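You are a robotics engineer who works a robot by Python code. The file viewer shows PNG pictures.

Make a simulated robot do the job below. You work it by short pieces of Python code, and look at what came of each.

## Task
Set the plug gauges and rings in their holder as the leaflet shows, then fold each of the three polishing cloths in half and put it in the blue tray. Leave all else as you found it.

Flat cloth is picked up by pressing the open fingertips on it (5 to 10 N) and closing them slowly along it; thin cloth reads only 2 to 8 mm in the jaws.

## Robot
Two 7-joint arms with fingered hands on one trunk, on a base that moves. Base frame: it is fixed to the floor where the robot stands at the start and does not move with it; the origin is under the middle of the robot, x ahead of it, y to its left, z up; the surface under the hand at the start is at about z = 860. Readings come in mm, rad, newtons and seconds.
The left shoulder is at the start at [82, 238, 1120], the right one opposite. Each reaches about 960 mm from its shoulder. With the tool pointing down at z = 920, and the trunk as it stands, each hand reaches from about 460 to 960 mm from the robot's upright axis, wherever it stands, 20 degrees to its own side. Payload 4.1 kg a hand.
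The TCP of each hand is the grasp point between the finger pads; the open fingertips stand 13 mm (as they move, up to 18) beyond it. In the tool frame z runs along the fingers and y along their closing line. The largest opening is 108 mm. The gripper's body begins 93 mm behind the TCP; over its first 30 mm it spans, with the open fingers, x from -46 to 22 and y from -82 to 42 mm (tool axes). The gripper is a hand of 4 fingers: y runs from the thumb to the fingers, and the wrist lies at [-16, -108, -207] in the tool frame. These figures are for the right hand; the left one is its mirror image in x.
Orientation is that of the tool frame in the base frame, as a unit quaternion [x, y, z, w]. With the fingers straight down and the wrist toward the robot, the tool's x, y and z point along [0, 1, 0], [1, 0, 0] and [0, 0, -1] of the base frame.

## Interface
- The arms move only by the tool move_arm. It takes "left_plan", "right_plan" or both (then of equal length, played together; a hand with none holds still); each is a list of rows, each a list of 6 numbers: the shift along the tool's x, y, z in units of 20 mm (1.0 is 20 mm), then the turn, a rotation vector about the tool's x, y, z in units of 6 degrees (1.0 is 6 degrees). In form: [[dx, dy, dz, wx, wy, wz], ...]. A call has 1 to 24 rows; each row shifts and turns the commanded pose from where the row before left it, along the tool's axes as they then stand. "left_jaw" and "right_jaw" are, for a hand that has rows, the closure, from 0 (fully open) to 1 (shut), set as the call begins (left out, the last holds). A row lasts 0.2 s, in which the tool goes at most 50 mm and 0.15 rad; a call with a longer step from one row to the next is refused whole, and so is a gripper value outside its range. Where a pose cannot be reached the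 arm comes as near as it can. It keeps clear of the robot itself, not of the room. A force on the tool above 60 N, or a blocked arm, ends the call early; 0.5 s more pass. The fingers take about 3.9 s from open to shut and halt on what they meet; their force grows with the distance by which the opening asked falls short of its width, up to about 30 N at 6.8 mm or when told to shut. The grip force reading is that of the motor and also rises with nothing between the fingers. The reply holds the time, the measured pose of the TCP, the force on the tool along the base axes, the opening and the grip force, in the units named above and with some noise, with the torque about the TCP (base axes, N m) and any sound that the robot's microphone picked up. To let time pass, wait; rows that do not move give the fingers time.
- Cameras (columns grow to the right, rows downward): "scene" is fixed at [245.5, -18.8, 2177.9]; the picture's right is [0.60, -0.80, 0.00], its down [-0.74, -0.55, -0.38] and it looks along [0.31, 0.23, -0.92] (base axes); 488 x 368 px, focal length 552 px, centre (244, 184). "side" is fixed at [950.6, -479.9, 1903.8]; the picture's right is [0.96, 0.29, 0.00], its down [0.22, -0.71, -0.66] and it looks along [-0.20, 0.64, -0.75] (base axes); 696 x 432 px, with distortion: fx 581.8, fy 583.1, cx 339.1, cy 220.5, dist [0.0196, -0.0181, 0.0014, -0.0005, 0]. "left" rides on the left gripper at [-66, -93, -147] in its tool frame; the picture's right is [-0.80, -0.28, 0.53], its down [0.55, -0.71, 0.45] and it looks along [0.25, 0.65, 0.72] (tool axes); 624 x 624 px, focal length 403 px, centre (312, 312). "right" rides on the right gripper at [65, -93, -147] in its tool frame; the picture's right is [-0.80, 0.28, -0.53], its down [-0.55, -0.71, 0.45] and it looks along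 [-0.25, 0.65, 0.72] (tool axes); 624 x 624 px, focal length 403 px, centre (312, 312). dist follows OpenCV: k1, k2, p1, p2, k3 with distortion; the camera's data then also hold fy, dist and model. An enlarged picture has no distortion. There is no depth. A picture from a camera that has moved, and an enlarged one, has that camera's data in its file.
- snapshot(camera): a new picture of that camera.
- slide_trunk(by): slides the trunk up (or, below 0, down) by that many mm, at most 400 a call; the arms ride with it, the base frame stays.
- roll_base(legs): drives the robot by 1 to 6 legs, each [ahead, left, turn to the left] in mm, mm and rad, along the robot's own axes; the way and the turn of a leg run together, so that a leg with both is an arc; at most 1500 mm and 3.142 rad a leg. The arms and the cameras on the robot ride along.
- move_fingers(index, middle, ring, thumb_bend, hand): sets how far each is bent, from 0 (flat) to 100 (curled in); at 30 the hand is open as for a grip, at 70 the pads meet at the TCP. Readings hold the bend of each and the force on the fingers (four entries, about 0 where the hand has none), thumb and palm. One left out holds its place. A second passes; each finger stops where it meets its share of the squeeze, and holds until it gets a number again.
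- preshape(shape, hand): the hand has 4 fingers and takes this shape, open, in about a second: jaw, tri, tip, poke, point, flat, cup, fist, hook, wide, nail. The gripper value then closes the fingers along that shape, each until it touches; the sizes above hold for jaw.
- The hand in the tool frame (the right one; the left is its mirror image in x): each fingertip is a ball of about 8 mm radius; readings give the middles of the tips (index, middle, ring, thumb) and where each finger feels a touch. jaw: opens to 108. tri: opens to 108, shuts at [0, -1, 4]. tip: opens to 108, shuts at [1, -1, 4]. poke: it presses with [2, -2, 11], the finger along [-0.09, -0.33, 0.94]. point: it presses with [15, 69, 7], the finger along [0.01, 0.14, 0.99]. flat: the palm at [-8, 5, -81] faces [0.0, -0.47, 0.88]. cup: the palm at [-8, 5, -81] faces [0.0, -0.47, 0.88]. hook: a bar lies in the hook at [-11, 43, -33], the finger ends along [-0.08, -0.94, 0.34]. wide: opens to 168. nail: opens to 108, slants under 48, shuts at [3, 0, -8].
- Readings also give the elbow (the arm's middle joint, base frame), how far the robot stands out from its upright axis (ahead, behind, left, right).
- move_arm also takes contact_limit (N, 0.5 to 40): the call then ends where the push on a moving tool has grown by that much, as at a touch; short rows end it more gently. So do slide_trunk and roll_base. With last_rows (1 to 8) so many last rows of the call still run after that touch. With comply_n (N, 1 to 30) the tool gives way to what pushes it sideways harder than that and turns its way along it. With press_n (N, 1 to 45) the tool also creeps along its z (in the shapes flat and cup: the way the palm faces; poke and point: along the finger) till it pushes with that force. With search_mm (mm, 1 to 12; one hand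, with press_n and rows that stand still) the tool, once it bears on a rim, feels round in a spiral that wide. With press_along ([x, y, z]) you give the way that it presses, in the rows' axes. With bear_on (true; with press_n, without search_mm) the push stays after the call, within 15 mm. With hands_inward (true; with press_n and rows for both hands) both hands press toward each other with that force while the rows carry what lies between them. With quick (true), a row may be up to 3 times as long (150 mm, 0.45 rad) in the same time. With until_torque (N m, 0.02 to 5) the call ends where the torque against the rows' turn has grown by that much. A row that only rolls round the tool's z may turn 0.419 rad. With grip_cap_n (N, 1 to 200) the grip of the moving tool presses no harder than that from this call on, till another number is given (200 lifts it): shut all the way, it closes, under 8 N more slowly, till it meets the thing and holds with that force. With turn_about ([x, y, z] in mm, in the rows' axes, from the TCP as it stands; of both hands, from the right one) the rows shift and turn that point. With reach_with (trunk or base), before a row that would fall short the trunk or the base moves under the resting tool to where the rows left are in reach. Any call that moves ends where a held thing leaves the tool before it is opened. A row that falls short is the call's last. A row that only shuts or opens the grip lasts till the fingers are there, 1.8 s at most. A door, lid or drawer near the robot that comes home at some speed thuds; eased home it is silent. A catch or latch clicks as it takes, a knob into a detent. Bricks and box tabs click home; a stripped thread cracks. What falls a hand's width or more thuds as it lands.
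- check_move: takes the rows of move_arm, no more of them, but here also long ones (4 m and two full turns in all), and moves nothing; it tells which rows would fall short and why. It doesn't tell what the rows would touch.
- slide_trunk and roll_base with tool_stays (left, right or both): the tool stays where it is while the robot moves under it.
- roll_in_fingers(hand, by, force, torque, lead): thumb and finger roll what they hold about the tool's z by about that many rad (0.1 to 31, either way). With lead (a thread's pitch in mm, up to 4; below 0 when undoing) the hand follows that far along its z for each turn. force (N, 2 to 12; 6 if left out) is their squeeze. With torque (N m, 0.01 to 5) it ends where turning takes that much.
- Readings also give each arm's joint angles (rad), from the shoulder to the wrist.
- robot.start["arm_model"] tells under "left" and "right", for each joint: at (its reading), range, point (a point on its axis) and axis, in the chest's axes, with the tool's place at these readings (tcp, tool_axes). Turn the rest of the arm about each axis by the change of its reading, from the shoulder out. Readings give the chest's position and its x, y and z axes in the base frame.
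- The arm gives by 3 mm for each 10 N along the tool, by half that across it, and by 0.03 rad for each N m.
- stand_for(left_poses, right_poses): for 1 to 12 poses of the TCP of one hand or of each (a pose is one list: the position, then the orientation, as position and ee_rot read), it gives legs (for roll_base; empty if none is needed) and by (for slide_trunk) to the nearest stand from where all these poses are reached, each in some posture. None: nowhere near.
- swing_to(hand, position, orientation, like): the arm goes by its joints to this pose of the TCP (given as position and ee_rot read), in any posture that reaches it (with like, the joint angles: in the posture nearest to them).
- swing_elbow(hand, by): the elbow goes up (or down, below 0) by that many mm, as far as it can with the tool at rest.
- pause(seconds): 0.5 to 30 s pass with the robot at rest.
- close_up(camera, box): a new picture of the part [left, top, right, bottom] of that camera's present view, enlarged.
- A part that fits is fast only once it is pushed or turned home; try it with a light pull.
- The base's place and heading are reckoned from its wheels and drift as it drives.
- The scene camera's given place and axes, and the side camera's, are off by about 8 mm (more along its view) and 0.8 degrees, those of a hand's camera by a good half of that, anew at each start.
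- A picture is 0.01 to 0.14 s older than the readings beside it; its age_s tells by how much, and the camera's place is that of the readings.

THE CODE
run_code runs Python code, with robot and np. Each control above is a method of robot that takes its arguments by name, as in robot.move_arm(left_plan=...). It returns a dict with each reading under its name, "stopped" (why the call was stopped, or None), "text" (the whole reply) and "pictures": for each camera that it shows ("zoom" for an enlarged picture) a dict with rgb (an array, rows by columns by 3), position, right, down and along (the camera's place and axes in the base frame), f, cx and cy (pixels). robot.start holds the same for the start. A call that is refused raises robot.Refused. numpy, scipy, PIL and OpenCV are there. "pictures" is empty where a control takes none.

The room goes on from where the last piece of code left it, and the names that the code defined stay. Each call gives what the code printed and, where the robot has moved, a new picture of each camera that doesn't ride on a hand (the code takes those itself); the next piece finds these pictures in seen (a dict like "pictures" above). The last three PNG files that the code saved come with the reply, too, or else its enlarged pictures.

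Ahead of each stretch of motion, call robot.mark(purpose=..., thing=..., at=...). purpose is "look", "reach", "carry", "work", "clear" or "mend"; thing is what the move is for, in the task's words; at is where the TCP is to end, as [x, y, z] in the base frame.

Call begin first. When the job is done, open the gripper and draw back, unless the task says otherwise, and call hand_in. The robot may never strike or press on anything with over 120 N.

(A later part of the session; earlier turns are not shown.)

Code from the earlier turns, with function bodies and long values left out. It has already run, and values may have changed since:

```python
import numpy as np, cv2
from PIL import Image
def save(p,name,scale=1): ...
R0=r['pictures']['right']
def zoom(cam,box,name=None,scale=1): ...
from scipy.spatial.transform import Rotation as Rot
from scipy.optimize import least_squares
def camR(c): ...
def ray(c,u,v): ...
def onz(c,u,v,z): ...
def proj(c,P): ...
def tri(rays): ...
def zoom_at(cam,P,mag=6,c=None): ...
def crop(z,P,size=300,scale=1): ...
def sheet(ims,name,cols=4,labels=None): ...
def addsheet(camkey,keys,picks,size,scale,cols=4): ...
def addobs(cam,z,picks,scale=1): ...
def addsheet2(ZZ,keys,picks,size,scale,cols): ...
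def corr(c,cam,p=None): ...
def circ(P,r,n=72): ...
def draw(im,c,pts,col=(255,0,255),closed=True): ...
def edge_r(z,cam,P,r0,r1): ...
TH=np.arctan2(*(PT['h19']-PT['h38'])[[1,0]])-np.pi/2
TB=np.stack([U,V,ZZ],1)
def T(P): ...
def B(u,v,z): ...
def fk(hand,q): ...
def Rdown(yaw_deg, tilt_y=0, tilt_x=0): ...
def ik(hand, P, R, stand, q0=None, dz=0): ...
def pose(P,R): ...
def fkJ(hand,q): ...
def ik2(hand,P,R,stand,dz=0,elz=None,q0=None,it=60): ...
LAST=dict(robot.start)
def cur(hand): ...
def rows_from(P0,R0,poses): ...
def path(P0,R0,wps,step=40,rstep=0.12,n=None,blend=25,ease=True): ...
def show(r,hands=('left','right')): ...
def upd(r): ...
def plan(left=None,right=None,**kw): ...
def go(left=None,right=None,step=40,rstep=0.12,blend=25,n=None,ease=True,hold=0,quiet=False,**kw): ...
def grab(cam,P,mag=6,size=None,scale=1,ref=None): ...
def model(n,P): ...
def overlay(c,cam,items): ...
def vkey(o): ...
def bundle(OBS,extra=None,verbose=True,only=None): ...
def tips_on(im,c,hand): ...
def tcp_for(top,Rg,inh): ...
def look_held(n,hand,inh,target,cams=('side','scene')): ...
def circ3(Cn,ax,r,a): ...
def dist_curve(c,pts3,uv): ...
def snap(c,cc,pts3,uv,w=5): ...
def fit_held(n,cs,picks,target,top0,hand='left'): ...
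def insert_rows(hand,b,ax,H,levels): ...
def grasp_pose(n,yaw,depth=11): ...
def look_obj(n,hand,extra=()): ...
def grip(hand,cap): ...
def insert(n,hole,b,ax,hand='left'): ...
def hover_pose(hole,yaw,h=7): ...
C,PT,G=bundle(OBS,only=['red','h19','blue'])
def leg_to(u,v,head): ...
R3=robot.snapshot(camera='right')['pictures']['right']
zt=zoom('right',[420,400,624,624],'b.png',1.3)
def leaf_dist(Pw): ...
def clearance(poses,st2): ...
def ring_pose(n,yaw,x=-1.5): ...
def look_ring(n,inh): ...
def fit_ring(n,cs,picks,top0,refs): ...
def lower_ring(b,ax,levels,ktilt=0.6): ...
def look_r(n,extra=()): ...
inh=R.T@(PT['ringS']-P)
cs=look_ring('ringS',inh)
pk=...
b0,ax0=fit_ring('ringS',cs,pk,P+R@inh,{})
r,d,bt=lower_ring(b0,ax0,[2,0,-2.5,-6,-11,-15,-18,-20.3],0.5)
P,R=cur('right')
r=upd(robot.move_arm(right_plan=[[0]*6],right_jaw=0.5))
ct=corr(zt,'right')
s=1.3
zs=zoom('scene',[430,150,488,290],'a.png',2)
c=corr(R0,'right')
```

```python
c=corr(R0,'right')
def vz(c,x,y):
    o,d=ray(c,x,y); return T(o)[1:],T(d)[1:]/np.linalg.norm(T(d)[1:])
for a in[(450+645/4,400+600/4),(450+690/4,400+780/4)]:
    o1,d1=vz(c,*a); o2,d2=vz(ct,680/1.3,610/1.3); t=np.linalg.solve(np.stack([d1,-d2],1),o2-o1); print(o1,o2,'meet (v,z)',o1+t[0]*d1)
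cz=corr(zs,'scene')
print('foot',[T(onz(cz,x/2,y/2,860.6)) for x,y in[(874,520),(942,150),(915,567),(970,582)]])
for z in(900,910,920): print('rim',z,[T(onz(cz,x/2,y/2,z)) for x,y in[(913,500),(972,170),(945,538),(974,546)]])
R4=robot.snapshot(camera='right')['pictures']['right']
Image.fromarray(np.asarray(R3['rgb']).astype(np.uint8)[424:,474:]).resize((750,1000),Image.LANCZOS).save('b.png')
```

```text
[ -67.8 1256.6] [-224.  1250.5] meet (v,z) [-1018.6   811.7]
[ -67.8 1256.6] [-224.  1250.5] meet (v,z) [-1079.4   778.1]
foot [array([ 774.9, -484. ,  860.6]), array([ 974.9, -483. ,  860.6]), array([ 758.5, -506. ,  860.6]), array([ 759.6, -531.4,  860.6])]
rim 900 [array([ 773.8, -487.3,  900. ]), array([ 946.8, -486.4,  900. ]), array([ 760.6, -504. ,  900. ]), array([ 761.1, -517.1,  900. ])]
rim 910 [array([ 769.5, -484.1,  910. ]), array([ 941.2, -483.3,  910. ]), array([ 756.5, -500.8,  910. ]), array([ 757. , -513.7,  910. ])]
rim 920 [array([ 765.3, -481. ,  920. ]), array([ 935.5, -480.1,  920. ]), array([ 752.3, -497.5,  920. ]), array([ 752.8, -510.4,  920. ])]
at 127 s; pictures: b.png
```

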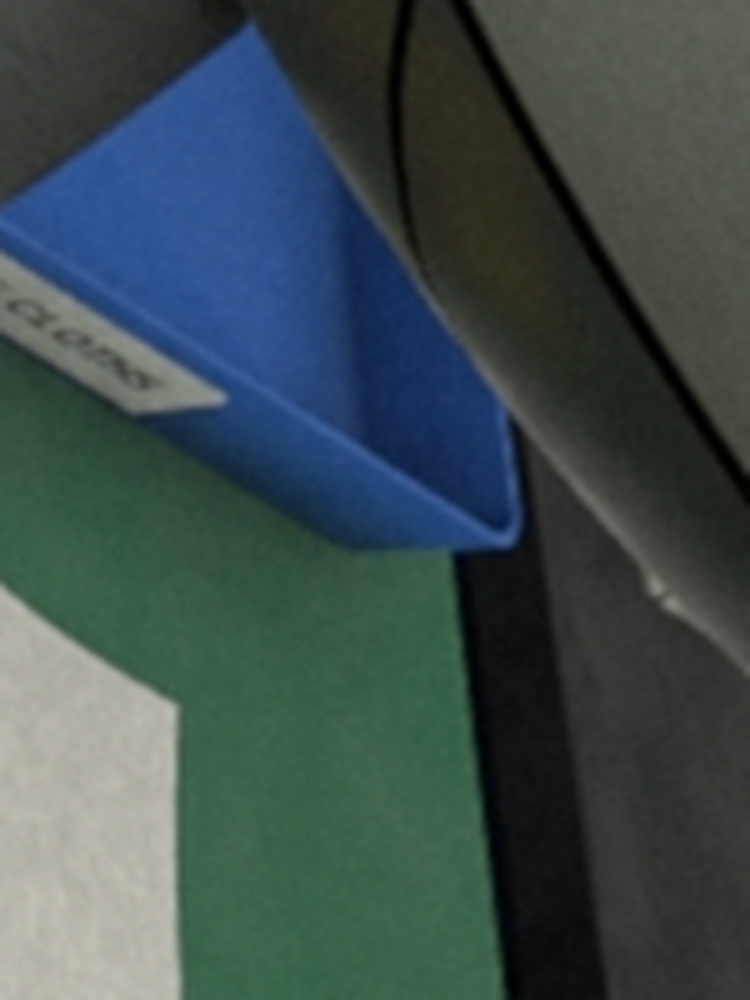

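```python
qL=np.array(robot.start['left_joint angles']); qR=np.array(LAST['right_joint angles'])
SP=88
KP={'pk':(887,-246,875),'pkU':(860,-300,1050),'ye':(566,-248,875),'yeU':(620,-280,1020),'wh':(570,-607,875),'whU':(630,-620,1030),'trN':(790,-657,1050),'trF':(915,-657,885)}
def evalstand(st,dz,keys=KP):
    out={}
    for k in keys:
        u,v,z=KP[k]; rr=[ik2(h,B(u,v+s*SP,z),Rdown(0),st,dz,q0=q,it=40) for h,s,q in(('left',1,qL),('right',-1,qR))]
        out[k]=(round(max(r[1] for r in rr)),round(float(min(r[3] for r in rr)),2),round(min(r[2][3][2] for r in rr)))
    return out
for u in(60,95,130):
  for v in(-440,-480):
    for dz in(100,200,280): print(u,v,dz,evalstand((u,v,0),dz))
```

```text
60 -440 100 {'pk': (11, 0.0, 1053), 'pkU': (0, 0.64, 1158), 'ye': (0, 0.12, 997), 'yeU': (0, 0.1, 1154), 'wh': (0, 0.31, 1109), 'whU': (0, 0.46, 1287), 'trN': (0, 0.49, 1218), 'trF': (33, 0.07, 1140)}
60 -440 200 {'pk': (79, 0.0, 1114), 'pkU': (0, 0.71, 1188), 'ye': (0, 0.33, 1035), 'yeU': (0, 0.19, 1149), 'wh': (0, 0.2, 1054), 'whU': (0, 0.42, 1266), 'trN': (0, 0.59, 1236), 'trF': (69, 0.0, 1185)}
60 -440 280 {'pk': (144, 0.0, 1181), 'pkU': (0, 0.63, 1221), 'ye': (0, 0.41, 1083), 'yeU': (0, 0.32, 1159), 'wh': (0, 0.06, 1082), 'whU': (0, 0.4, 1233), 'trN': (0, 0.52, 1261), 'trF': (245, 0.0, 1230)}
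60 -480 100 {'pk': (62, 0.0, 1055), 'pkU': (0, 0.63, 1155), 'ye': (0, 0.15, 1003), 'yeU': (0, 0.12, 1146), 'wh': (0, 0.3, 1093), 'whU': (0, 0.39, 1283), 'trN': (0, 0.54, 1215), 'trF': (12, 0.19, 1141)}
60 -480 200 {'pk': (125, 0.0, 1118), 'pkU': (0, 0.59, 1186), 'ye': (0, 0.35, 1041), 'yeU': (0, 0.21, 1147), 'wh': (0, 0.19, 1042), 'whU': (0, 0.41, 1258), 'trN': (0, 0.58, 1228), 'trF': (48, 0.0, 1183)}
60 -480 280 {'pk': (172, 0.0, 1188), 'pkU': (0, 0.47, 1220), 'ye': (0, 0.4, 1089), 'yeU': (0, 0.34, 1161), 'wh': (0, 0.04, 1073), 'whU': (0, 0.39, 1222), 'trN': (0, 0.61, 1248), 'trF': (211, 0.0, 1232)}
95 -440 100 {'pk': (0, 0.49, 1040), 'pkU': (0, 0.61, 1161), 'ye': (0, 0.04, 990), 'yeU': (2, 0.0, 1152), 'wh': (0, 0.2, 1127), 'whU': (0, 0.35, 1291), 'trN': (0, 0.53, 1233), 'trF': (0, 0.27, 1137)}
95 -440 200 {'pk': (3, 0.0, 1096), 'pkU': (0, 0.69, 1183), 'ye': (0, 0.25, 1033), 'yeU': (0, 0.09, 1142), 'wh': (0, 0.15, 1044), 'whU': (0, 0.36, 1287), 'trN': (0, 0.55, 1240), 'trF': (30, 0.16, 1217)}
95 -440 280 {'pk': (82, 0.0, 1154), 'pkU': (0, 0.71, 1211), 'ye': (0, 0.4, 1083), 'yeU': (0, 0.23, 1151), 'wh': (2, 0.0, 1069), 'whU': (0, 0.35, 1241), 'trN': (0, 0.57, 1254), 'trF': (75, 0.0, 1239)}
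95 -480 100 {'pk': (0, 0.19, 1041), 'pkU': (0, 0.63, 1156), 'ye': (0, 0.06, 1003), 'yeU': (0, 0.02, 1146), 'wh': (0, 0.19, 1106), 'whU': (0, 0.29, 1291), 'trN': (0, 0.52, 1231), 'trF': (0, 0.39, 1112)}
95 -480 200 {'pk': (56, 0.0, 1099), 'pkU': (0, 0.67, 1181), 'ye': (0, 0.27, 1041), 'yeU': (0, 0.11, 1142), 'wh': (0, 0.13, 1028), 'whU': (0, 0.34, 1277), 'trN': (0, 0.53, 1233), 'trF': (3, 0.26, 1200)}
95 -480 280 {'pk': (115, 0.0, 1157), 'pkU': (0, 0.6, 1211), 'ye': (0, 0.38, 1089), 'yeU': (0, 0.24, 1156), 'wh': (8, 0.0, 1061), 'whU': (0, 0.33, 1228), 'trN': (0, 0.59, 1243), 'trF': (51, 0.04, 1245)}
130 -440 100 {'pk': (0, 0.58, 1032), 'pkU': (0, 0.59, 1166), 'ye': (24, 0.0, 978), 'yeU': (56, 0.0, 1147), 'wh': (0, 0.1, 1146), 'whU': (0, 0.24, 1295), 'trN': (0, 0.51, 1253), 'trF': (0, 0.44, 1109)}
130 -440 200 {'pk': (0, 0.44, 1082), 'pkU': (0, 0.65, 1182), 'ye': (0, 0.18, 1032), 'yeU': (2, 0.0, 1131), 'wh': (0, 0.09, 1029), 'whU': (0, 0.25, 1309), 'trN': (0, 0.5, 1250), 'trF': (0, 0.28, 1177)}
130 -440 280 {'pk': (31, 0.0, 1135), 'pkU': (0, 0.74, 1204), 'ye': (0, 0.39, 1085), 'yeU': (0, 0.14, 1142), 'wh': (24, 0.0, 1056), 'whU': (0, 0.3, 1253), 'trN': (0, 0.54, 1252), 'trF': (31, 0.1, 1246)}
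130 -480 100 {'pk': (0, 0.46, 1032), 'pkU': (0, 0.61, 1160), 'ye': (11, 0.0, 1005), 'yeU': (43, 0.0, 1143), 'wh': (0, 0.09, 1120), 'whU': (0, 0.19, 1293), 'trN': (0, 0.51, 1252), 'trF': (0, 0.54, 1094)}
130 -480 200 {'pk': (0, 0.21, 1085), 'pkU': (0, 0.68, 1179), 'ye': (0, 0.2, 1044), 'yeU': (0, 0.01, 1136), 'wh': (0, 0.07, 1009), 'whU': (0, 0.23, 1298), 'trN': (0, 0.49, 1245), 'trF': (0, 0.42, 1153)}
130 -480 280 {'pk': (30, 0.0, 1139), 'pkU': (0, 0.66, 1204), 'ye': (0, 0.35, 1093), 'yeU': (0, 0.15, 1150), 'wh': (31, 0.0, 1049), 'whU': (0, 0.28, 1235), 'trN': (0, 0.53, 1243), 'trF': (6, 0.19, 1248)}
at 127 s; pictures: none, as the robot has not moved
```

```python
r=upd(robot.slide_trunk(by=110)); show(r)
c3=grab('side',PT['post']-[0,0,30],mag=6,size=208,scale=3); im3=overlay(c3,'side',[('ringS',PT['post']-[0,0,6])])
assert r['right_position'][2]>1040
robot.mark(purpose='reach',thing='pink polishing cloth',at=[float(x) for x in B(887,-334,875)])
leg=leg_to(97,-458,0); print(leg)
r=upd(robot.roll_base(legs=[leg])); show(r); print(r['robot x, y, heading'],T([*r['robot x, y, heading'][:2],0]),r['stands out'])
L5=robot.snapshot(camera='left')['pictures']['left']; R5=robot.snapshot(camera='right')['pictures']['right']
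cor=['pk0','pk1','pk2','pk3','ye0','ye1','ye2','ye3','wh1','c1','c2','lf0']
sheet([overlay(L5,'left',[(n,PT[n]) for n in cor]),overlay(R5,'right',[(n,PT[n]) for n in cor]),im3],'a.png',3)
zoom('side',[250,110,370,255],'b.png',1.5)
```

```text
t 128.5 stopped None
left P [ 486.6  671.  1159.5] T [ 661.   500.1 1159.5] rot [-0.   0.3  0.1] F [0.3, -0.7, -0.6] gap 43.5 grip 0.0 ff [0.0, 0.0, 0.0, 0.0, 0.0, 0.0] elbowT [ 227.2  636.4 1368. ]
right P [ 619.3  352.3 1055.8] T [ 695.1  156.6 1055.8] rot [-0.1 -0.1 14.9] F [-1.6, 1.8, -0.1] gap 54.1 grip 0.1 ff [0.0, 0.0, 0.0, 0.1, 0.0, 0.0] elbowT [ 602.4 -222.1 1266. ]
[-32.44258737992031, -495.8877165611883, 0.01160086185410042]
t 132.1 stopped None
left P [ 584.8  197.5 1159.8] T [ 617.    18.6 1159.8] rot [ 0.  -0.2  0.9] F [0.0, 0.3, 1.1] gap 43.5 grip 0.0 ff [0.0, 0.1, 0.1, 0.1, 0.0, 0.0] elbowT [ 179.9  148.  1368. ]
right P [ 721.7 -119.  1056.1] T [ 655.7 -324.1 1056.1] rot [-0.4 -0.1 15.8] F [-0.7, 0.2, -1.2] gap 54.1 grip 0.1 ff [0.0, 0.1, 0.0, 0.0, 0.0, 0.0] elbowT [ 570.1 -702.5 1266. ]
[223.5, -406.6, 0.305] [  95.4 -454.1    0. ] [640.0, 290.0, 680.0, 320.0]
at 132 s; pictures: scene, side, a.png, b.png
```

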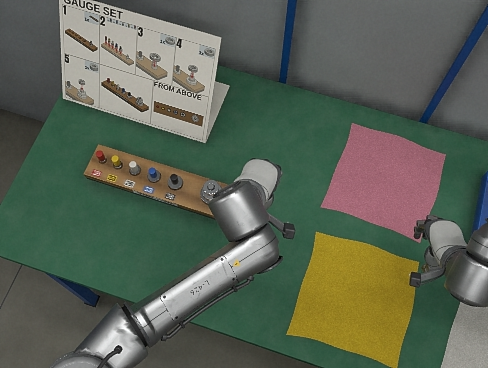

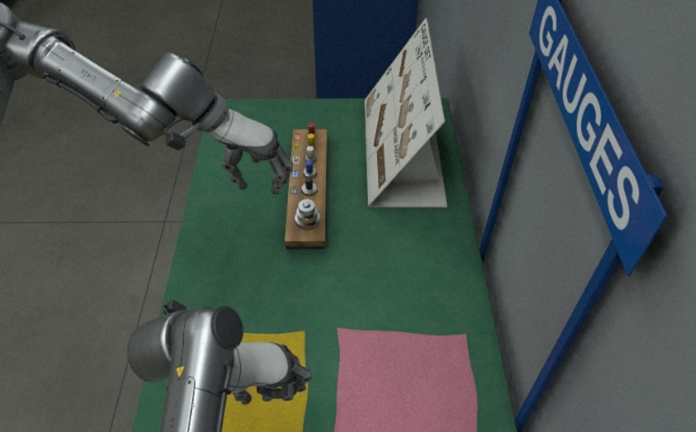

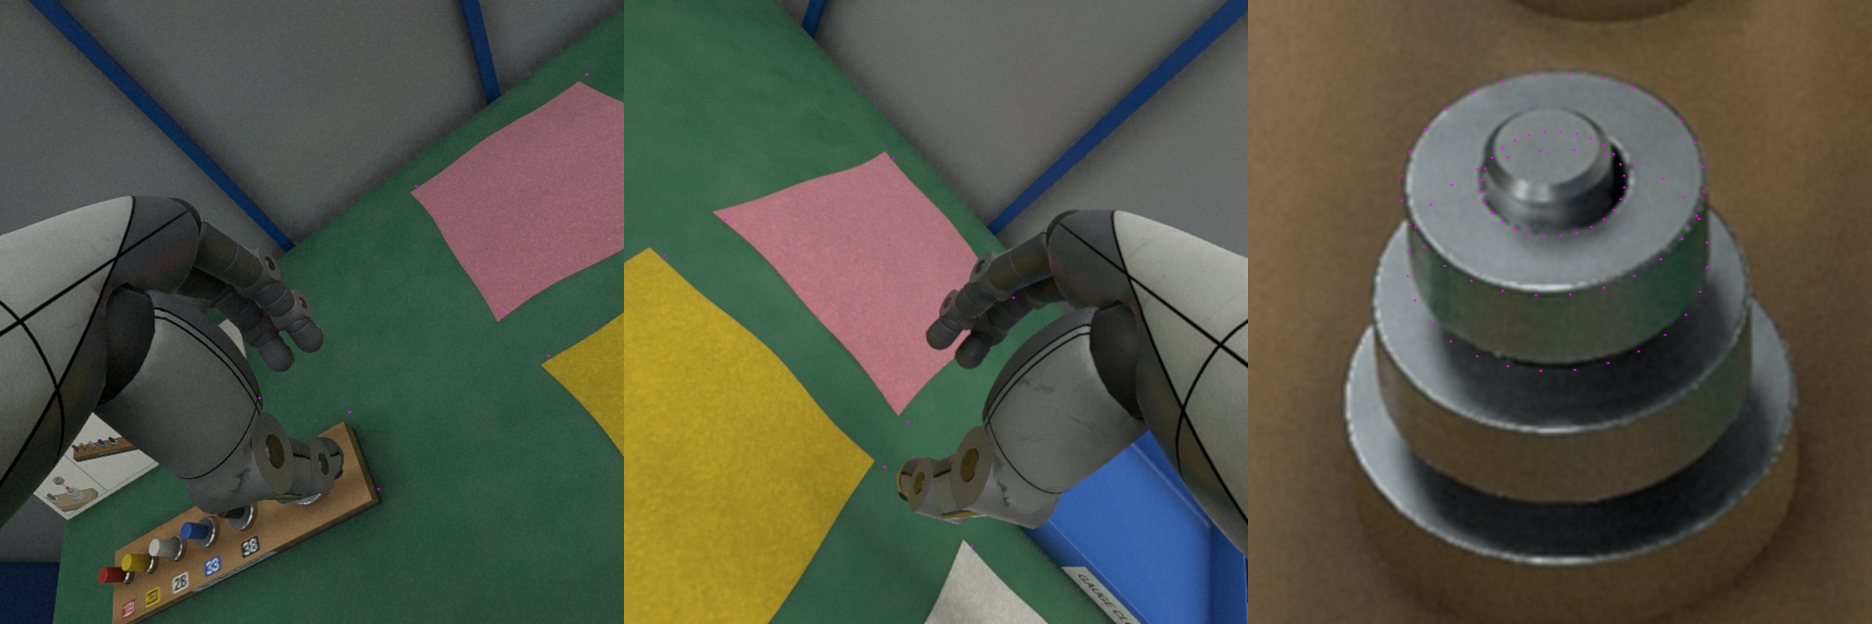

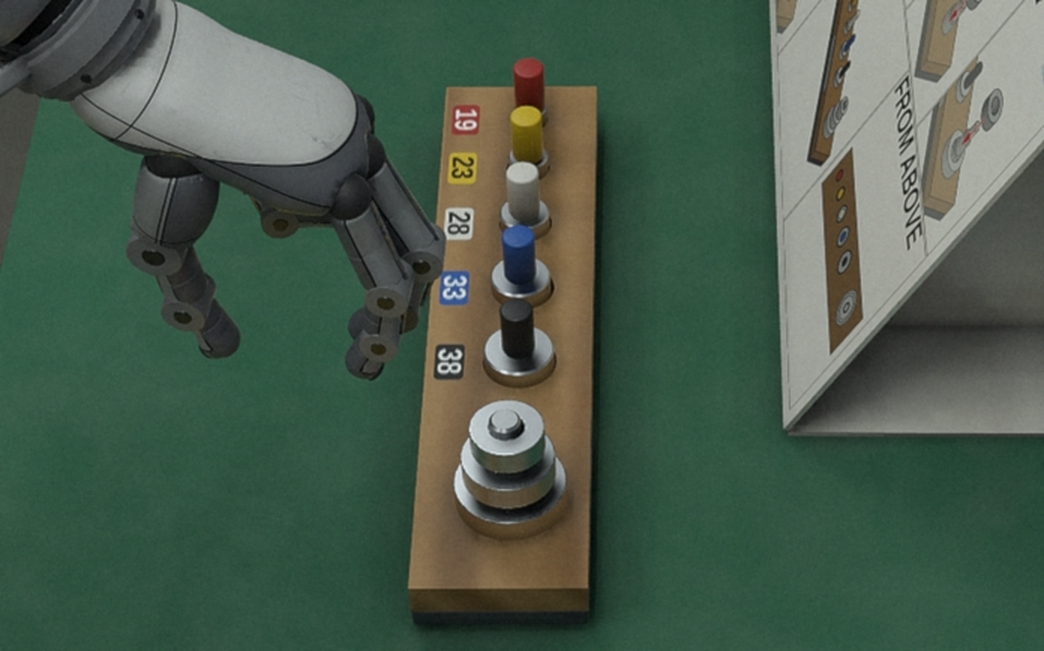

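```python
KS=[('left',n) for n in['pk0','pk1','pk2','ye1','c1','c2']]+[('right',n) for n in['pk0','pk1','pk3','ye1','ye2','wh1']]
G5={k:grab(k[0],PT[k[1]],mag=4,size=300,ref=dict(left=L5,right=R5)[k[0]]) for k in KS}
sheet([overlay(G5[k],k[0],[(k[1],PT[k[1]])]) for k in KS],'a.png',4,[k[0]+k[1] for k in KS])
zt2=zoom('right',[400,400,624,624],'b.png',1.3)
```

```text
at 132 s; pictures: a.png, b.png
```

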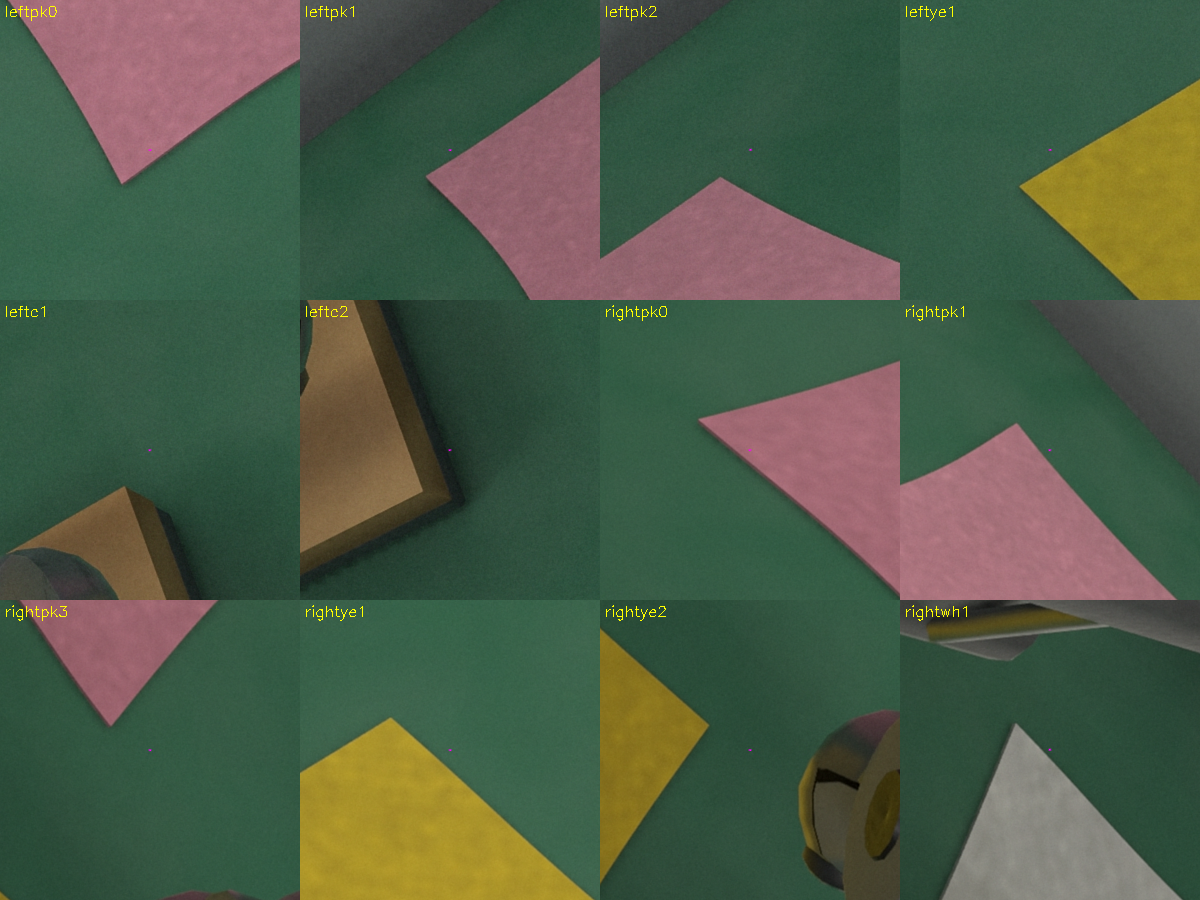

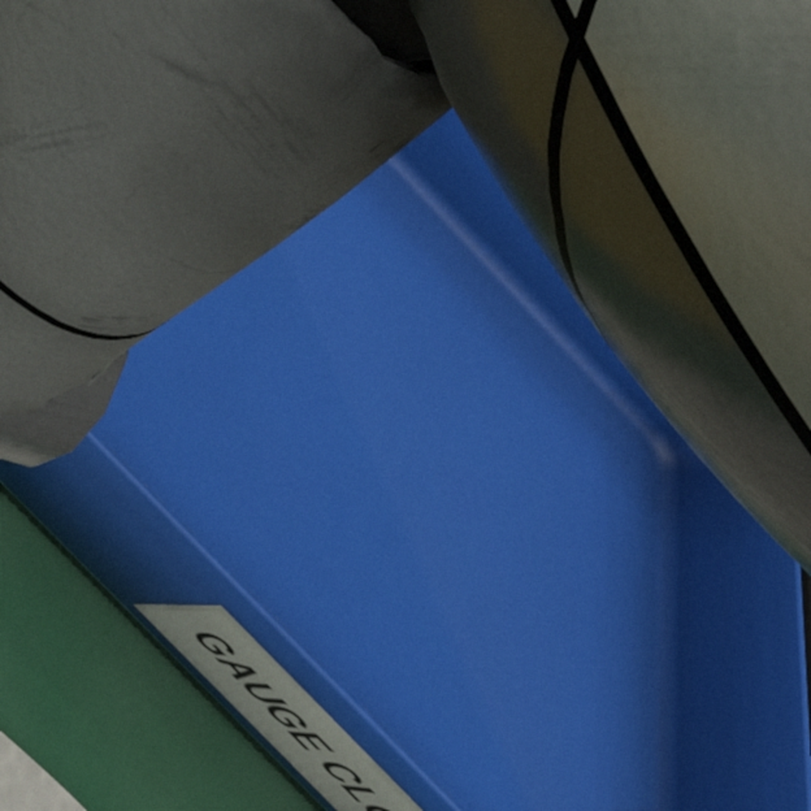

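```python
picks=[(122,183),(426,176),(720,177),(1019,186),(125,487),(423,491),(698,419),(1017,423),(111,726),(391,717),(709,725),(1016,723)]
corr0=corr
DR=np.zeros(3); DC=B(700,-300,0)
def drR(d=None): d=DR if d is None else d; return Rot.from_euler('z',d[2]).as_matrix()
def toW(P,d=None): d=DR if d is None else d; return drR(d)@(np.array(P,float)-DC)+DC+[d[0],d[1],0]
def toB(P): return drR().T@(np.array(P,float)-DC-[DR[0],DR[1],0])+DC
def corr(c,cam,p=None,d=None):
    c=corr0(c,cam,p)
    if cam in('left','right'):
        c['position']=toW(c['position'],d); Rz=drR(d)
        for k in('right','down','along'): c[k]=Rz@c[k]
    return c
def f(x):
    return np.concatenate([proj(corr(G5[k],k[0],d=x*[1,1,.001]),PT[k[1]])[0]-(np.array(p)%300+.5) for k,p in zip(KS,picks)])
s=least_squares(f,np.zeros(3)); DR=s.x*[1,1,.001]; print(T([*DR[:2],0]),np.degrees(DR[2]).round(2),s.fun.reshape(-1,2).round(0).tolist())
def cur(hand): return toW(LAST[hand+'_position']), drR()@Rot.from_quat(LAST[hand+'_ee_rot']).as_matrix()
def show(r,hands=('left','right')):
    print('t',r.get('time_s'),'stopped',r['stopped'])
    for h in hands:
        P=toW(r[h+'_position']); R=drR()@Rot.from_quat(r[h+'_ee_rot']).as_matrix(); e=Rot.from_matrix(R@Rdown(0).T).as_rotvec()
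        print(h,'T',T(P),'rot(u,v,z)',np.degrees(T(e)),'F',r[h+'_force'],'gap',r[h+'_finger_gap'],'grip',r[h+'_grip_force'],'ff',r[h+'_finger forces'],'elbowT',T(toW(r[h+'_elbow'])))
def mark(purpose,thing,P): robot.mark(purpose=purpose,thing=thing,at=[round(float(x),1) for x in toB(P)])
ST=tuple(T(toW([*LAST['robot x, y, heading'][:2],0]))[:2])+(np.degrees(LAST['robot x, y, heading'][2]+DR[2]-TH),); print(ST)
c=corr(zt2,'right')
print('floor edges',[T(onz(c,x/1.3,y/1.3,864)) for x,y in[(390,160),(668,460),(672,800)]])
for z in(905,910): print('rim',[T(onz(c,x/1.3,y/1.3,z)) for x,y in[(90,433),(455,805),(800,570),(808,780)]])
print('foot',[T(onz(c,x/1.3,y/1.3,860.6)) for x,y in[(5,488),(320,805)]])
def topview(c,u0,u1,v0,v1,z=862.5,s=2):
    us=np.arange(u1,u0,-1/s); vs=np.arange(v1,v0,-1/s); uu,vv=np.meshgrid(us,vs,indexing='ij'); Pw=np.stack([uu.ravel(),vv.ravel(),0*uu.ravel()+z],1)@TB.T
    q=(proj(c,Pw)-.5).astype(np.float32); q[(Pw-c['position'])@c['along']<1]=-10
    im=cv2.remap(np.asarray(c['rgb']).astype(np.uint8),q[:,0].reshape(uu.shape),q[:,1].reshape(uu.shape),cv2.INTER_LINEAR)
    for u in range(int(np.ceil(u0/50))*50,int(u1)+1,50): y=int((u1-u)*s); cv2.line(im,(0,y),(8,y),(255,255,255),1); cv2.putText(im,str(u),(10,y+4),0,.4,(255,255,255),1)
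    for v in range(int(np.ceil(v0/50))*50,int(v1)+1,50): x=int((v1-v)*s); cv2.line(im,(x,0),(x,8),(255,255,255),1); cv2.putText(im,str(v),(x-15,20),0,.4,(255,255,255),1)
    return im
def outline(c,box,col,z=862.5):
    im=topview(c,*box,z=z,s=1); hsv=cv2.cvtColor(im,cv2.COLOR_RGB2HSV).astype(int); h,sa,v=hsv[...,0],hsv[...,1],hsv[...,2]
    m={'pink':((h>150)|(h<5))&(sa>50)&(v>70),'yellow':(h>15)&(h<35)&(sa>130),'white':(sa<45)&(v>135)}[col]
    m=cv2.morphologyEx(m.astype(np.uint8),cv2.MORPH_OPEN,np.ones((3,3)))
    n,lab,stt,_=cv2.connectedComponentsWithStats(m); m=lab==1+stt[1:,4].argmax()
    for j in range(0,m.shape[1],20):
        i=np.where(m[:,j])[0]
        if len(i): print('v',box[3]-j,'u',box[1]-i.max(),box[1]-i.min(),'mid',box[1]-(i.max()+i.min())/2,end=' | ')
    j=np.where(m[m.shape[0]//2])[0]; print('\nv range at middle',box[3]-j.max(),box[3]-j.min()); return m
zs=zoom('scene',[270,100,488,368]); cz=corr(zs,'scene')
outline(cz,(720,1050,-410,-80),'pink'); outline(cz,(400,730,-410,-80),'yellow')
Image.fromarray(topview(cz,380,1100,-650,-50,s=1.2)).save('a.png')
```

```text
[  3.1 -10.9   0. ] -0.4 [[-1.0, -1.0], [-1.0, 0.0], [-2.0, 1.0], [1.0, -1.0], [-1.0, -2.0], [-0.0, -1.0], [0.0, 2.0], [-1.0, 1.0], [0.0, -1.0], [-1.0, 3.0], [-1.0, -1.0], [-3.0, 1.0]]
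(np.float64(97.42339258434869), np.float64(-460.8234464940985), np.float64(0.14116104569136065))
floor edges [array([ 982. , -659.3,  864. ]), array([ 981.4, -830.1,  864. ]), array([ 857.1, -835.4,  864. ])]
rim [array([ 762. , -533.8,  905. ]), array([ 762.7, -680.2,  905. ]), array([ 942.2, -839.9,  905. ]), array([ 869.5, -838.8,  905. ])]
rim [array([ 758.5, -529.7,  910. ]), array([ 759.2, -673.7,  910. ]), array([ 935.7, -830.8,  910. ]), array([ 864.2, -829.7,  910. ])]
foot [array([ 759.4, -548.4,  860.6]), array([ 760.3, -683.6,  860.6])]
v -120 u 764 906 mid 835.0 | v -140 u 766 1022 mid 894.0 | v -160 u 768 1022 mid 895.0 | v -180 u 768 1022 mid 895.0 | v -200 u 766 1023 mid 894.5 | v -220 u 765 1024 mid 894.5 | v -240 u 763 1025 mid 894.0 | v -260 u 763 1024 mid 893.5 | v -280 u 763 1021 mid 892.0 | v -300 u 762 1018 mid 890.0 | v -320 u 759 1014 mid 886.5 | v -340 u 755 1012 mid 883.5 | v -360 u 752 1012 mid 882.0 | v -380 u 876 1010 mid 943.0 | 
v range at middle -380 -118
v -120 u 435 695 mid 565.0 | v -140 u 437 695 mid 566.0 | v -160 u 441 696 mid 568.5 | v -180 u 442 699 mid 570.5 | v -200 u 444 702 mid 573.0 | v -220 u 443 703 mid 573.0 | v -240 u 442 705 mid 573.5 | v -260 u 443 705 mid 574.0 | v -280 u 444 703 mid 573.5 | v -300 u 445 701 mid 573.0 | v -320 u 444 700 mid 572.0 | v -340 u 444 699 mid 571.5 | v -360 u 441 700 mid 570.5 | v -380 u 529 634 mid 581.5 | 
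v range at middle -382 -120
at 132 s; pictures: a.png
```

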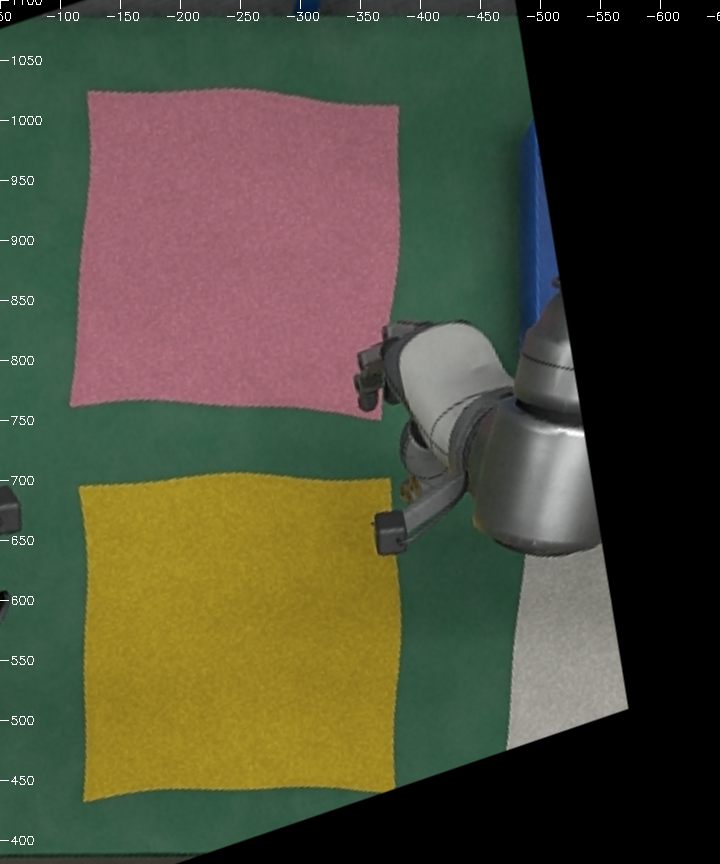

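```python
SP=96
def pair(u,v,z,yaw,tx=-1,sp=None):
    sp=SP if sp is None else sp
    R=Rdown(yaw,0,tx); a=np.radians(yaw); d=B(-np.sin(a),np.cos(a),0); c=B(u,v,z)
    return (c+d*sp,R),(c-d*sp,R)
def go2(ws,check=True,**kw):
    L=[w[0] for w in ws]; Rr=[w[1] for w in ws]
    pk={k:kw[k] for k in('step','blend','n','ease') if k in kw}
    if check:
        ck=robot.check_move(**plan(left=L,right=Rr,**pk))['text']
        if not ck.startswith('every row'): print(ck); raise RuntimeError('reach')
    return go(left=L,right=Rr,**kw)
(PL,RL),(PR,RR)=pair(889,-249,881,-3)
WL=[(B(800,-110,1040),RL),(PL+[0,0,60],RL),(PL,RL)]; WR=[(B(820,-345,985),RR),(PR+[0,0,50],RR),(PR,RR)]
p=plan(left=WL,right=WR,step=44,blend=20); print(len(p['left_plan'])); ck=robot.check_move(**p)['text']; print(ck)
ws=[pair(889,-249,1000,-3),pair(860,-330,1075,-2),pair(790,-661,1075,0),pair(800,-661,985,0),pair(905,-661,890,0)]
ck2=robot.check_move(**{h+'_plan':rows_from(*cur(h),w+[x[i] for x in ws]) for i,(h,w) in enumerate((('left',WL),('right',WR)))})['text']; print(ck2)
```

```text
12
every row is in reach
left fingertips at the last pose, as now bent (base frame): [[923.0, 123.0, 878.0], [918.0, 142.0, 878.0], [877.0, 149.0, 941.0], [864.0, 120.0, 878.0]]
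right fingertips at the last pose, as now bent (base frame): [[972.0, -45.0, 878.0], [976.0, -63.0, 878.0], [938.0, -91.0, 941.0], [907.0, -74.0, 877.0]]
every row is in reach
left fingertips at the last pose, as now bent (base frame): [[1056.0, -265.0, 886.0], [1051.0, -247.0, 886.0], [1009.0, -242.0, 950.0], [998.0, -272.0, 886.0]]
right fingertips at the last pose, as now bent (base frame): [[1113.0, -430.0, 886.0], [1118.0, -449.0, 886.0], [1081.0, -478.0, 949.0], [1049.0, -463.0, 886.0]]
at 132 s; pictures: scene, side
```

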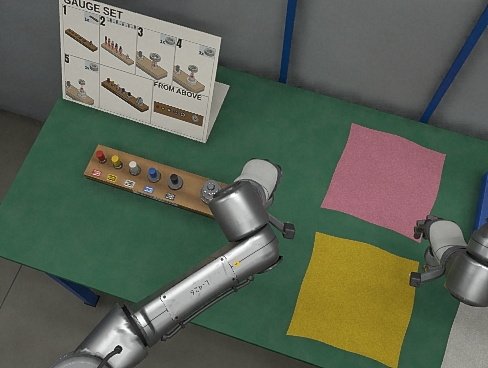

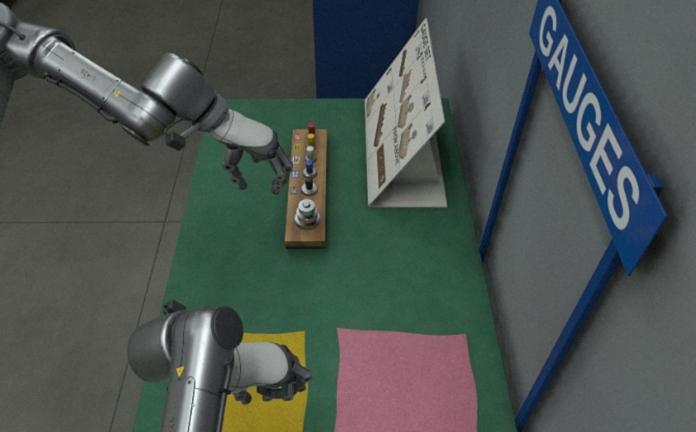

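```python
mark('reach','pink polishing cloth',PR)
r=go(left=WL,right=WR,step=44,blend=20,left_jaw=0.57,right_jaw=0.57)
print(r['left_fingertips'],r['right_fingertips'])
def snaps(name='a.png',side=None):
    global SL,SR
    SL=robot.snapshot(camera='left')['pictures']['left']; SR=robot.snapshot(camera='right')['pictures']['right']
    ims=[np.asarray(x['rgb']).astype(np.uint8) for x in(SL,SR)]
    sheet(ims,name,2)
snaps()
zoom('side',[300,290,520,432],'b.png',1.5)
```

```text
t 135.5 stopped None
left T [ 894.5 -152.8  880.8] rot(u,v,z) [ 0.  -1.  -3.1] F [0.4, 0.7, 0.8] gap 44.4 grip 0.1 ff [0.1, 0.0, 0.0, 0.0, 0.1, 0.1] elbowT [ 474.8   14.9 1152. ]
right T [ 884.2 -344.8  880.8] rot(u,v,z) [-0.1 -0.9 -3. ] F [-0.1, 1.8, 1.1] gap 46.5 grip 0.1 ff [0.0, 0.1, 0.1, 0.0, 0.0, 0.0] elbowT [ 553.1 -600.3 1171. ]
[[-9.7, 30.7, 3.7], [9.9, 31.1, 3.9], [26.2, -8.7, -60.3], [2.6, -31.4, 3.3]] [[8.6, 31.3, 5.7], [-10.3, 30.2, 3.8], [-26.8, -8.7, -60.8], [-2.7, -31.3, 2.9]]
at 136 s; pictures: scene, side, a.png, b.png
```

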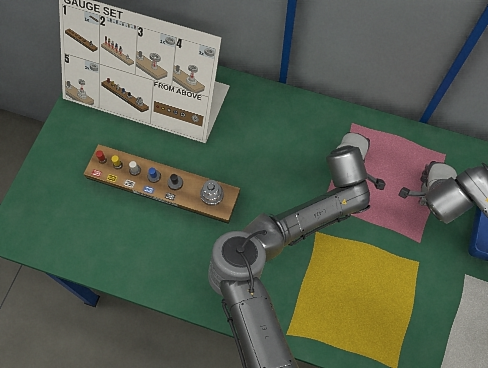

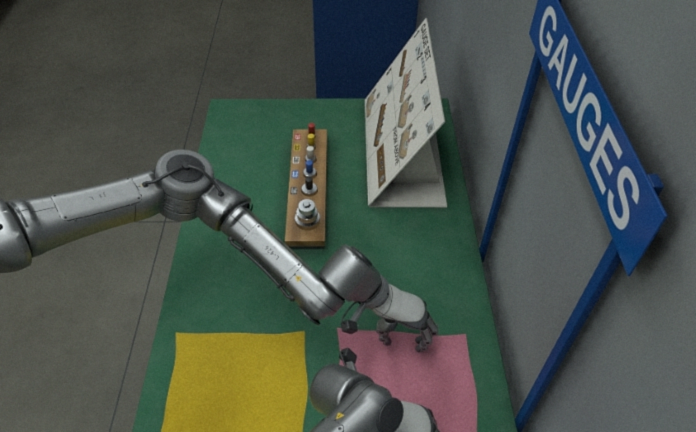

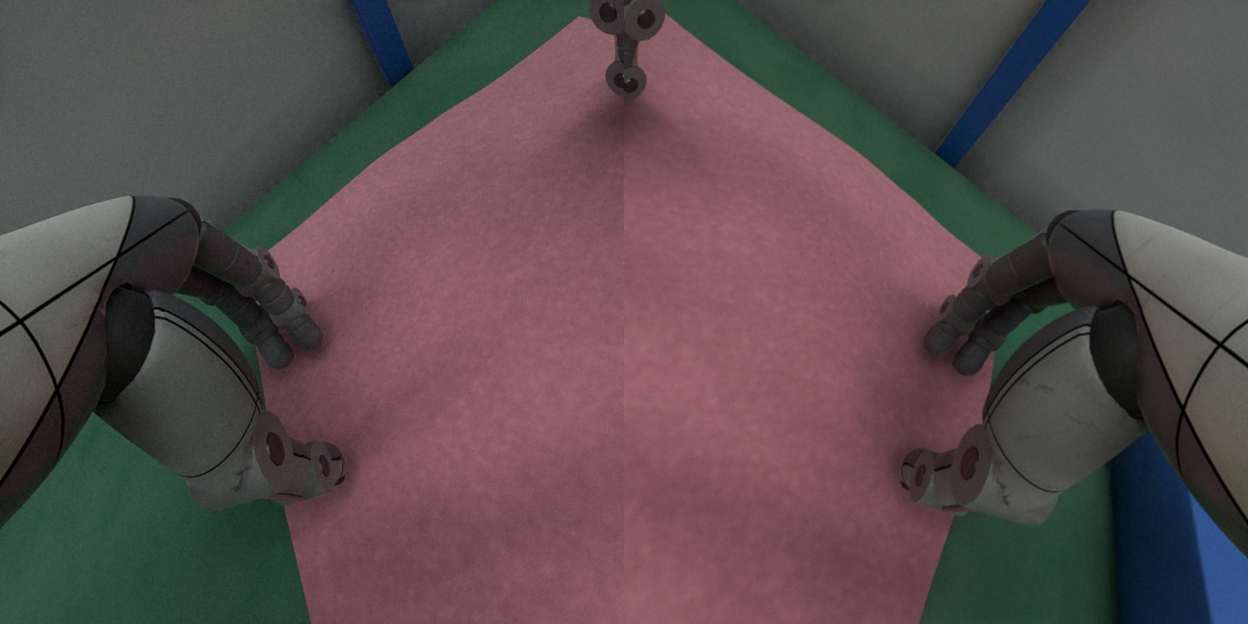

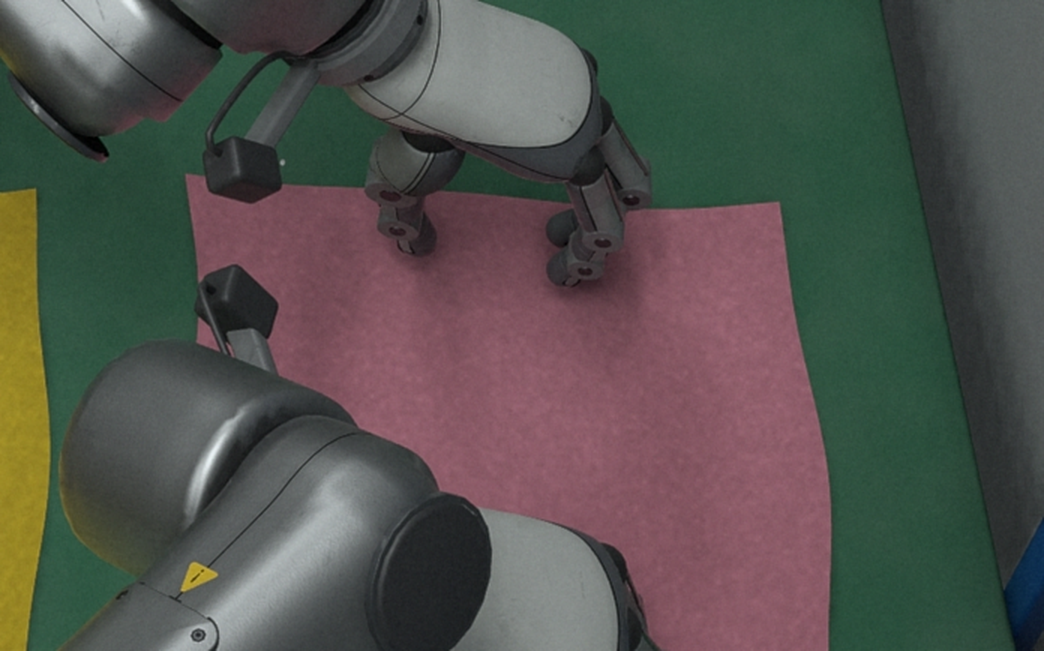

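```python
mark('work','pink polishing cloth',cur('right')[0]-[0,0,7])
still=lambda n:[[0.]*6 for _ in range(n)]
r=upd(robot.move_arm(left_plan=still(6),right_plan=still(6),press_n=7)); show(r); print(r['text'][:200])
print(r['left_fingertips'],r['right_fingertips'],r.get('left_mean force'),r.get('right_mean force'))
```

```text
t 137.2 stopped None
left T [ 894.6 -152.5  873.3] rot(u,v,z) [ 0.  -1.  -3.2] F [-0.1, 2.7, 6.1] gap 47.6 grip 0.1 ff [0.0, 0.0, 0.0, 0.0, 0.0, 0.0] elbowT [ 476.1   12.4 1147. ]
right T [ 883.7 -345.2  873.2] rot(u,v,z) [ 0.  -0.8 -3. ] F [-0.7, 1.0, 4.6] gap 47.6 grip 0.1 ff [0.1, 0.0, 0.1, 0.0, 0.0, 0.0] elbowT [ 552.  -596.9 1166. ]
time_s: 137.2
left_position: [892.6, 125.2, 873.3]
left_ee_rot: [0.615, 0.789, 0.007, 0.005]
left_force: [-0.1, 2.7, 6.1]
left_mean force: [0.09, 1.58, 3.05]
left_moment: [-0.16, 0.28, -0.09]
left_fin
[[-9.7, 30.7, 3.7], [9.9, 31.1, 3.9], [26.2, -8.7, -60.3], [3.2, -32.4, 2.3]] [[9.0, 29.6, 4.5], [-10.3, 30.2, 3.8], [-26.8, -8.7, -60.8], [-2.7, -31.3, 2.9]] [0.09, 1.58, 3.05] [-0.44, 1.45, 1.81]
at 137 s; pictures: scene, side
```

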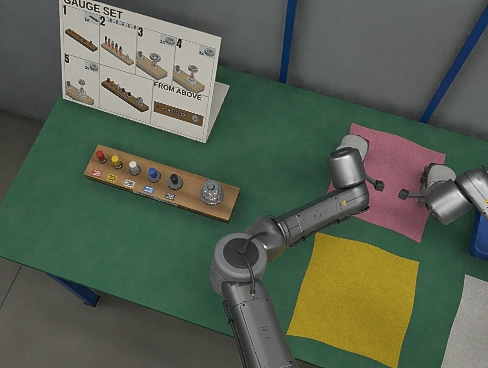

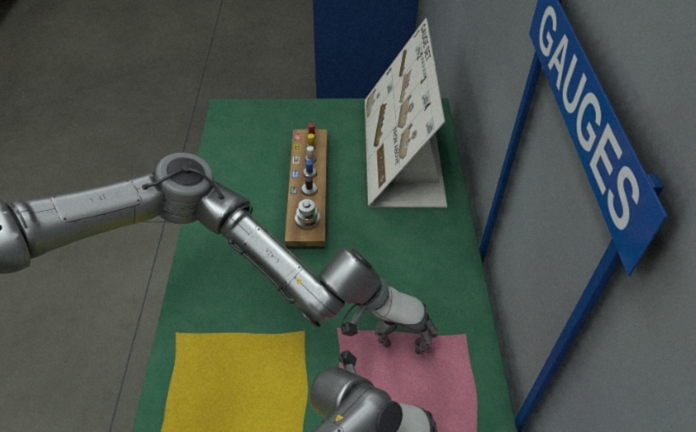

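```python
r=upd(robot.move_arm(left_plan=still(3),right_plan=still(3),press_n=8)); show(r)
r=upd(robot.move_arm(left_plan=still(11),right_plan=still(11),press_n=8,left_jaw=1.0,right_jaw=1.0,grip_cap_n=25)); show(r)
print(r['left_fingertips'],r['right_fingertips'],r.get('left_touch'),r.get('right_touch'))
snaps()
zoom('side',[300,290,520,432],'b.png',1.5)
```

```text
t 138.0 stopped None
left T [ 894.3 -152.5  873.8] rot(u,v,z) [ 0.  -0.8 -3.2] F [-0.1, 2.7, 8.0] gap 46.0 grip 0.1 ff [0.0, 0.0, 0.1, 0.0, 0.4, 0.1] elbowT [ 475.8   11.5 1148. ]
right T [ 883.3 -345.2  873.5] rot(u,v,z) [ 0.1 -0.7 -3. ] F [-0.6, 1.5, 8.0] gap 46.0 grip 0.0 ff [0.0, 0.0, 0.0, 0.1, 0.0, 0.0] elbowT [ 551.1 -596.6 1166. ]
t 140.7 stopped stopped in row 1 (left hand): the held thing left the tool; the commanded pose is now the measured one
left T [ 895.8 -153.   872.9] rot(u,v,z) [-0.2 -1.1 -3.1] F [-0.9, 0.4, 6.6] gap 0.2 grip 0.0 ff [0.1, 0.0, 0.0, 0.0, 0.4, 0.1] elbowT [ 475.8   11.5 1146. ]
right T [ 883.  -343.8  872.8] rot(u,v,z) [ 0.  -0.8 -3. ] F [-0.7, 2.7, 2.1] gap 0.5 grip 25.0 ff [0.1, 0.1, 0.1, 0.0, 0.0, 0.1] elbowT [ 551.1 -596.6 1166. ]
[[-8.6, 5.8, 4.2], [10.5, 1.6, 4.2], [26.2, -8.7, -60.3], [-1.3, -10.6, 1.7]] [[7.6, -3.1, 2.8], [-10.0, -1.0, 1.1], [-27.6, -7.0, -68.2], [0.2, -10.9, 1.2]] [None, None, None, [-2.5, -10.9, 10.8]] None
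at 141 s; pictures: scene, side, a.png, b.png
```

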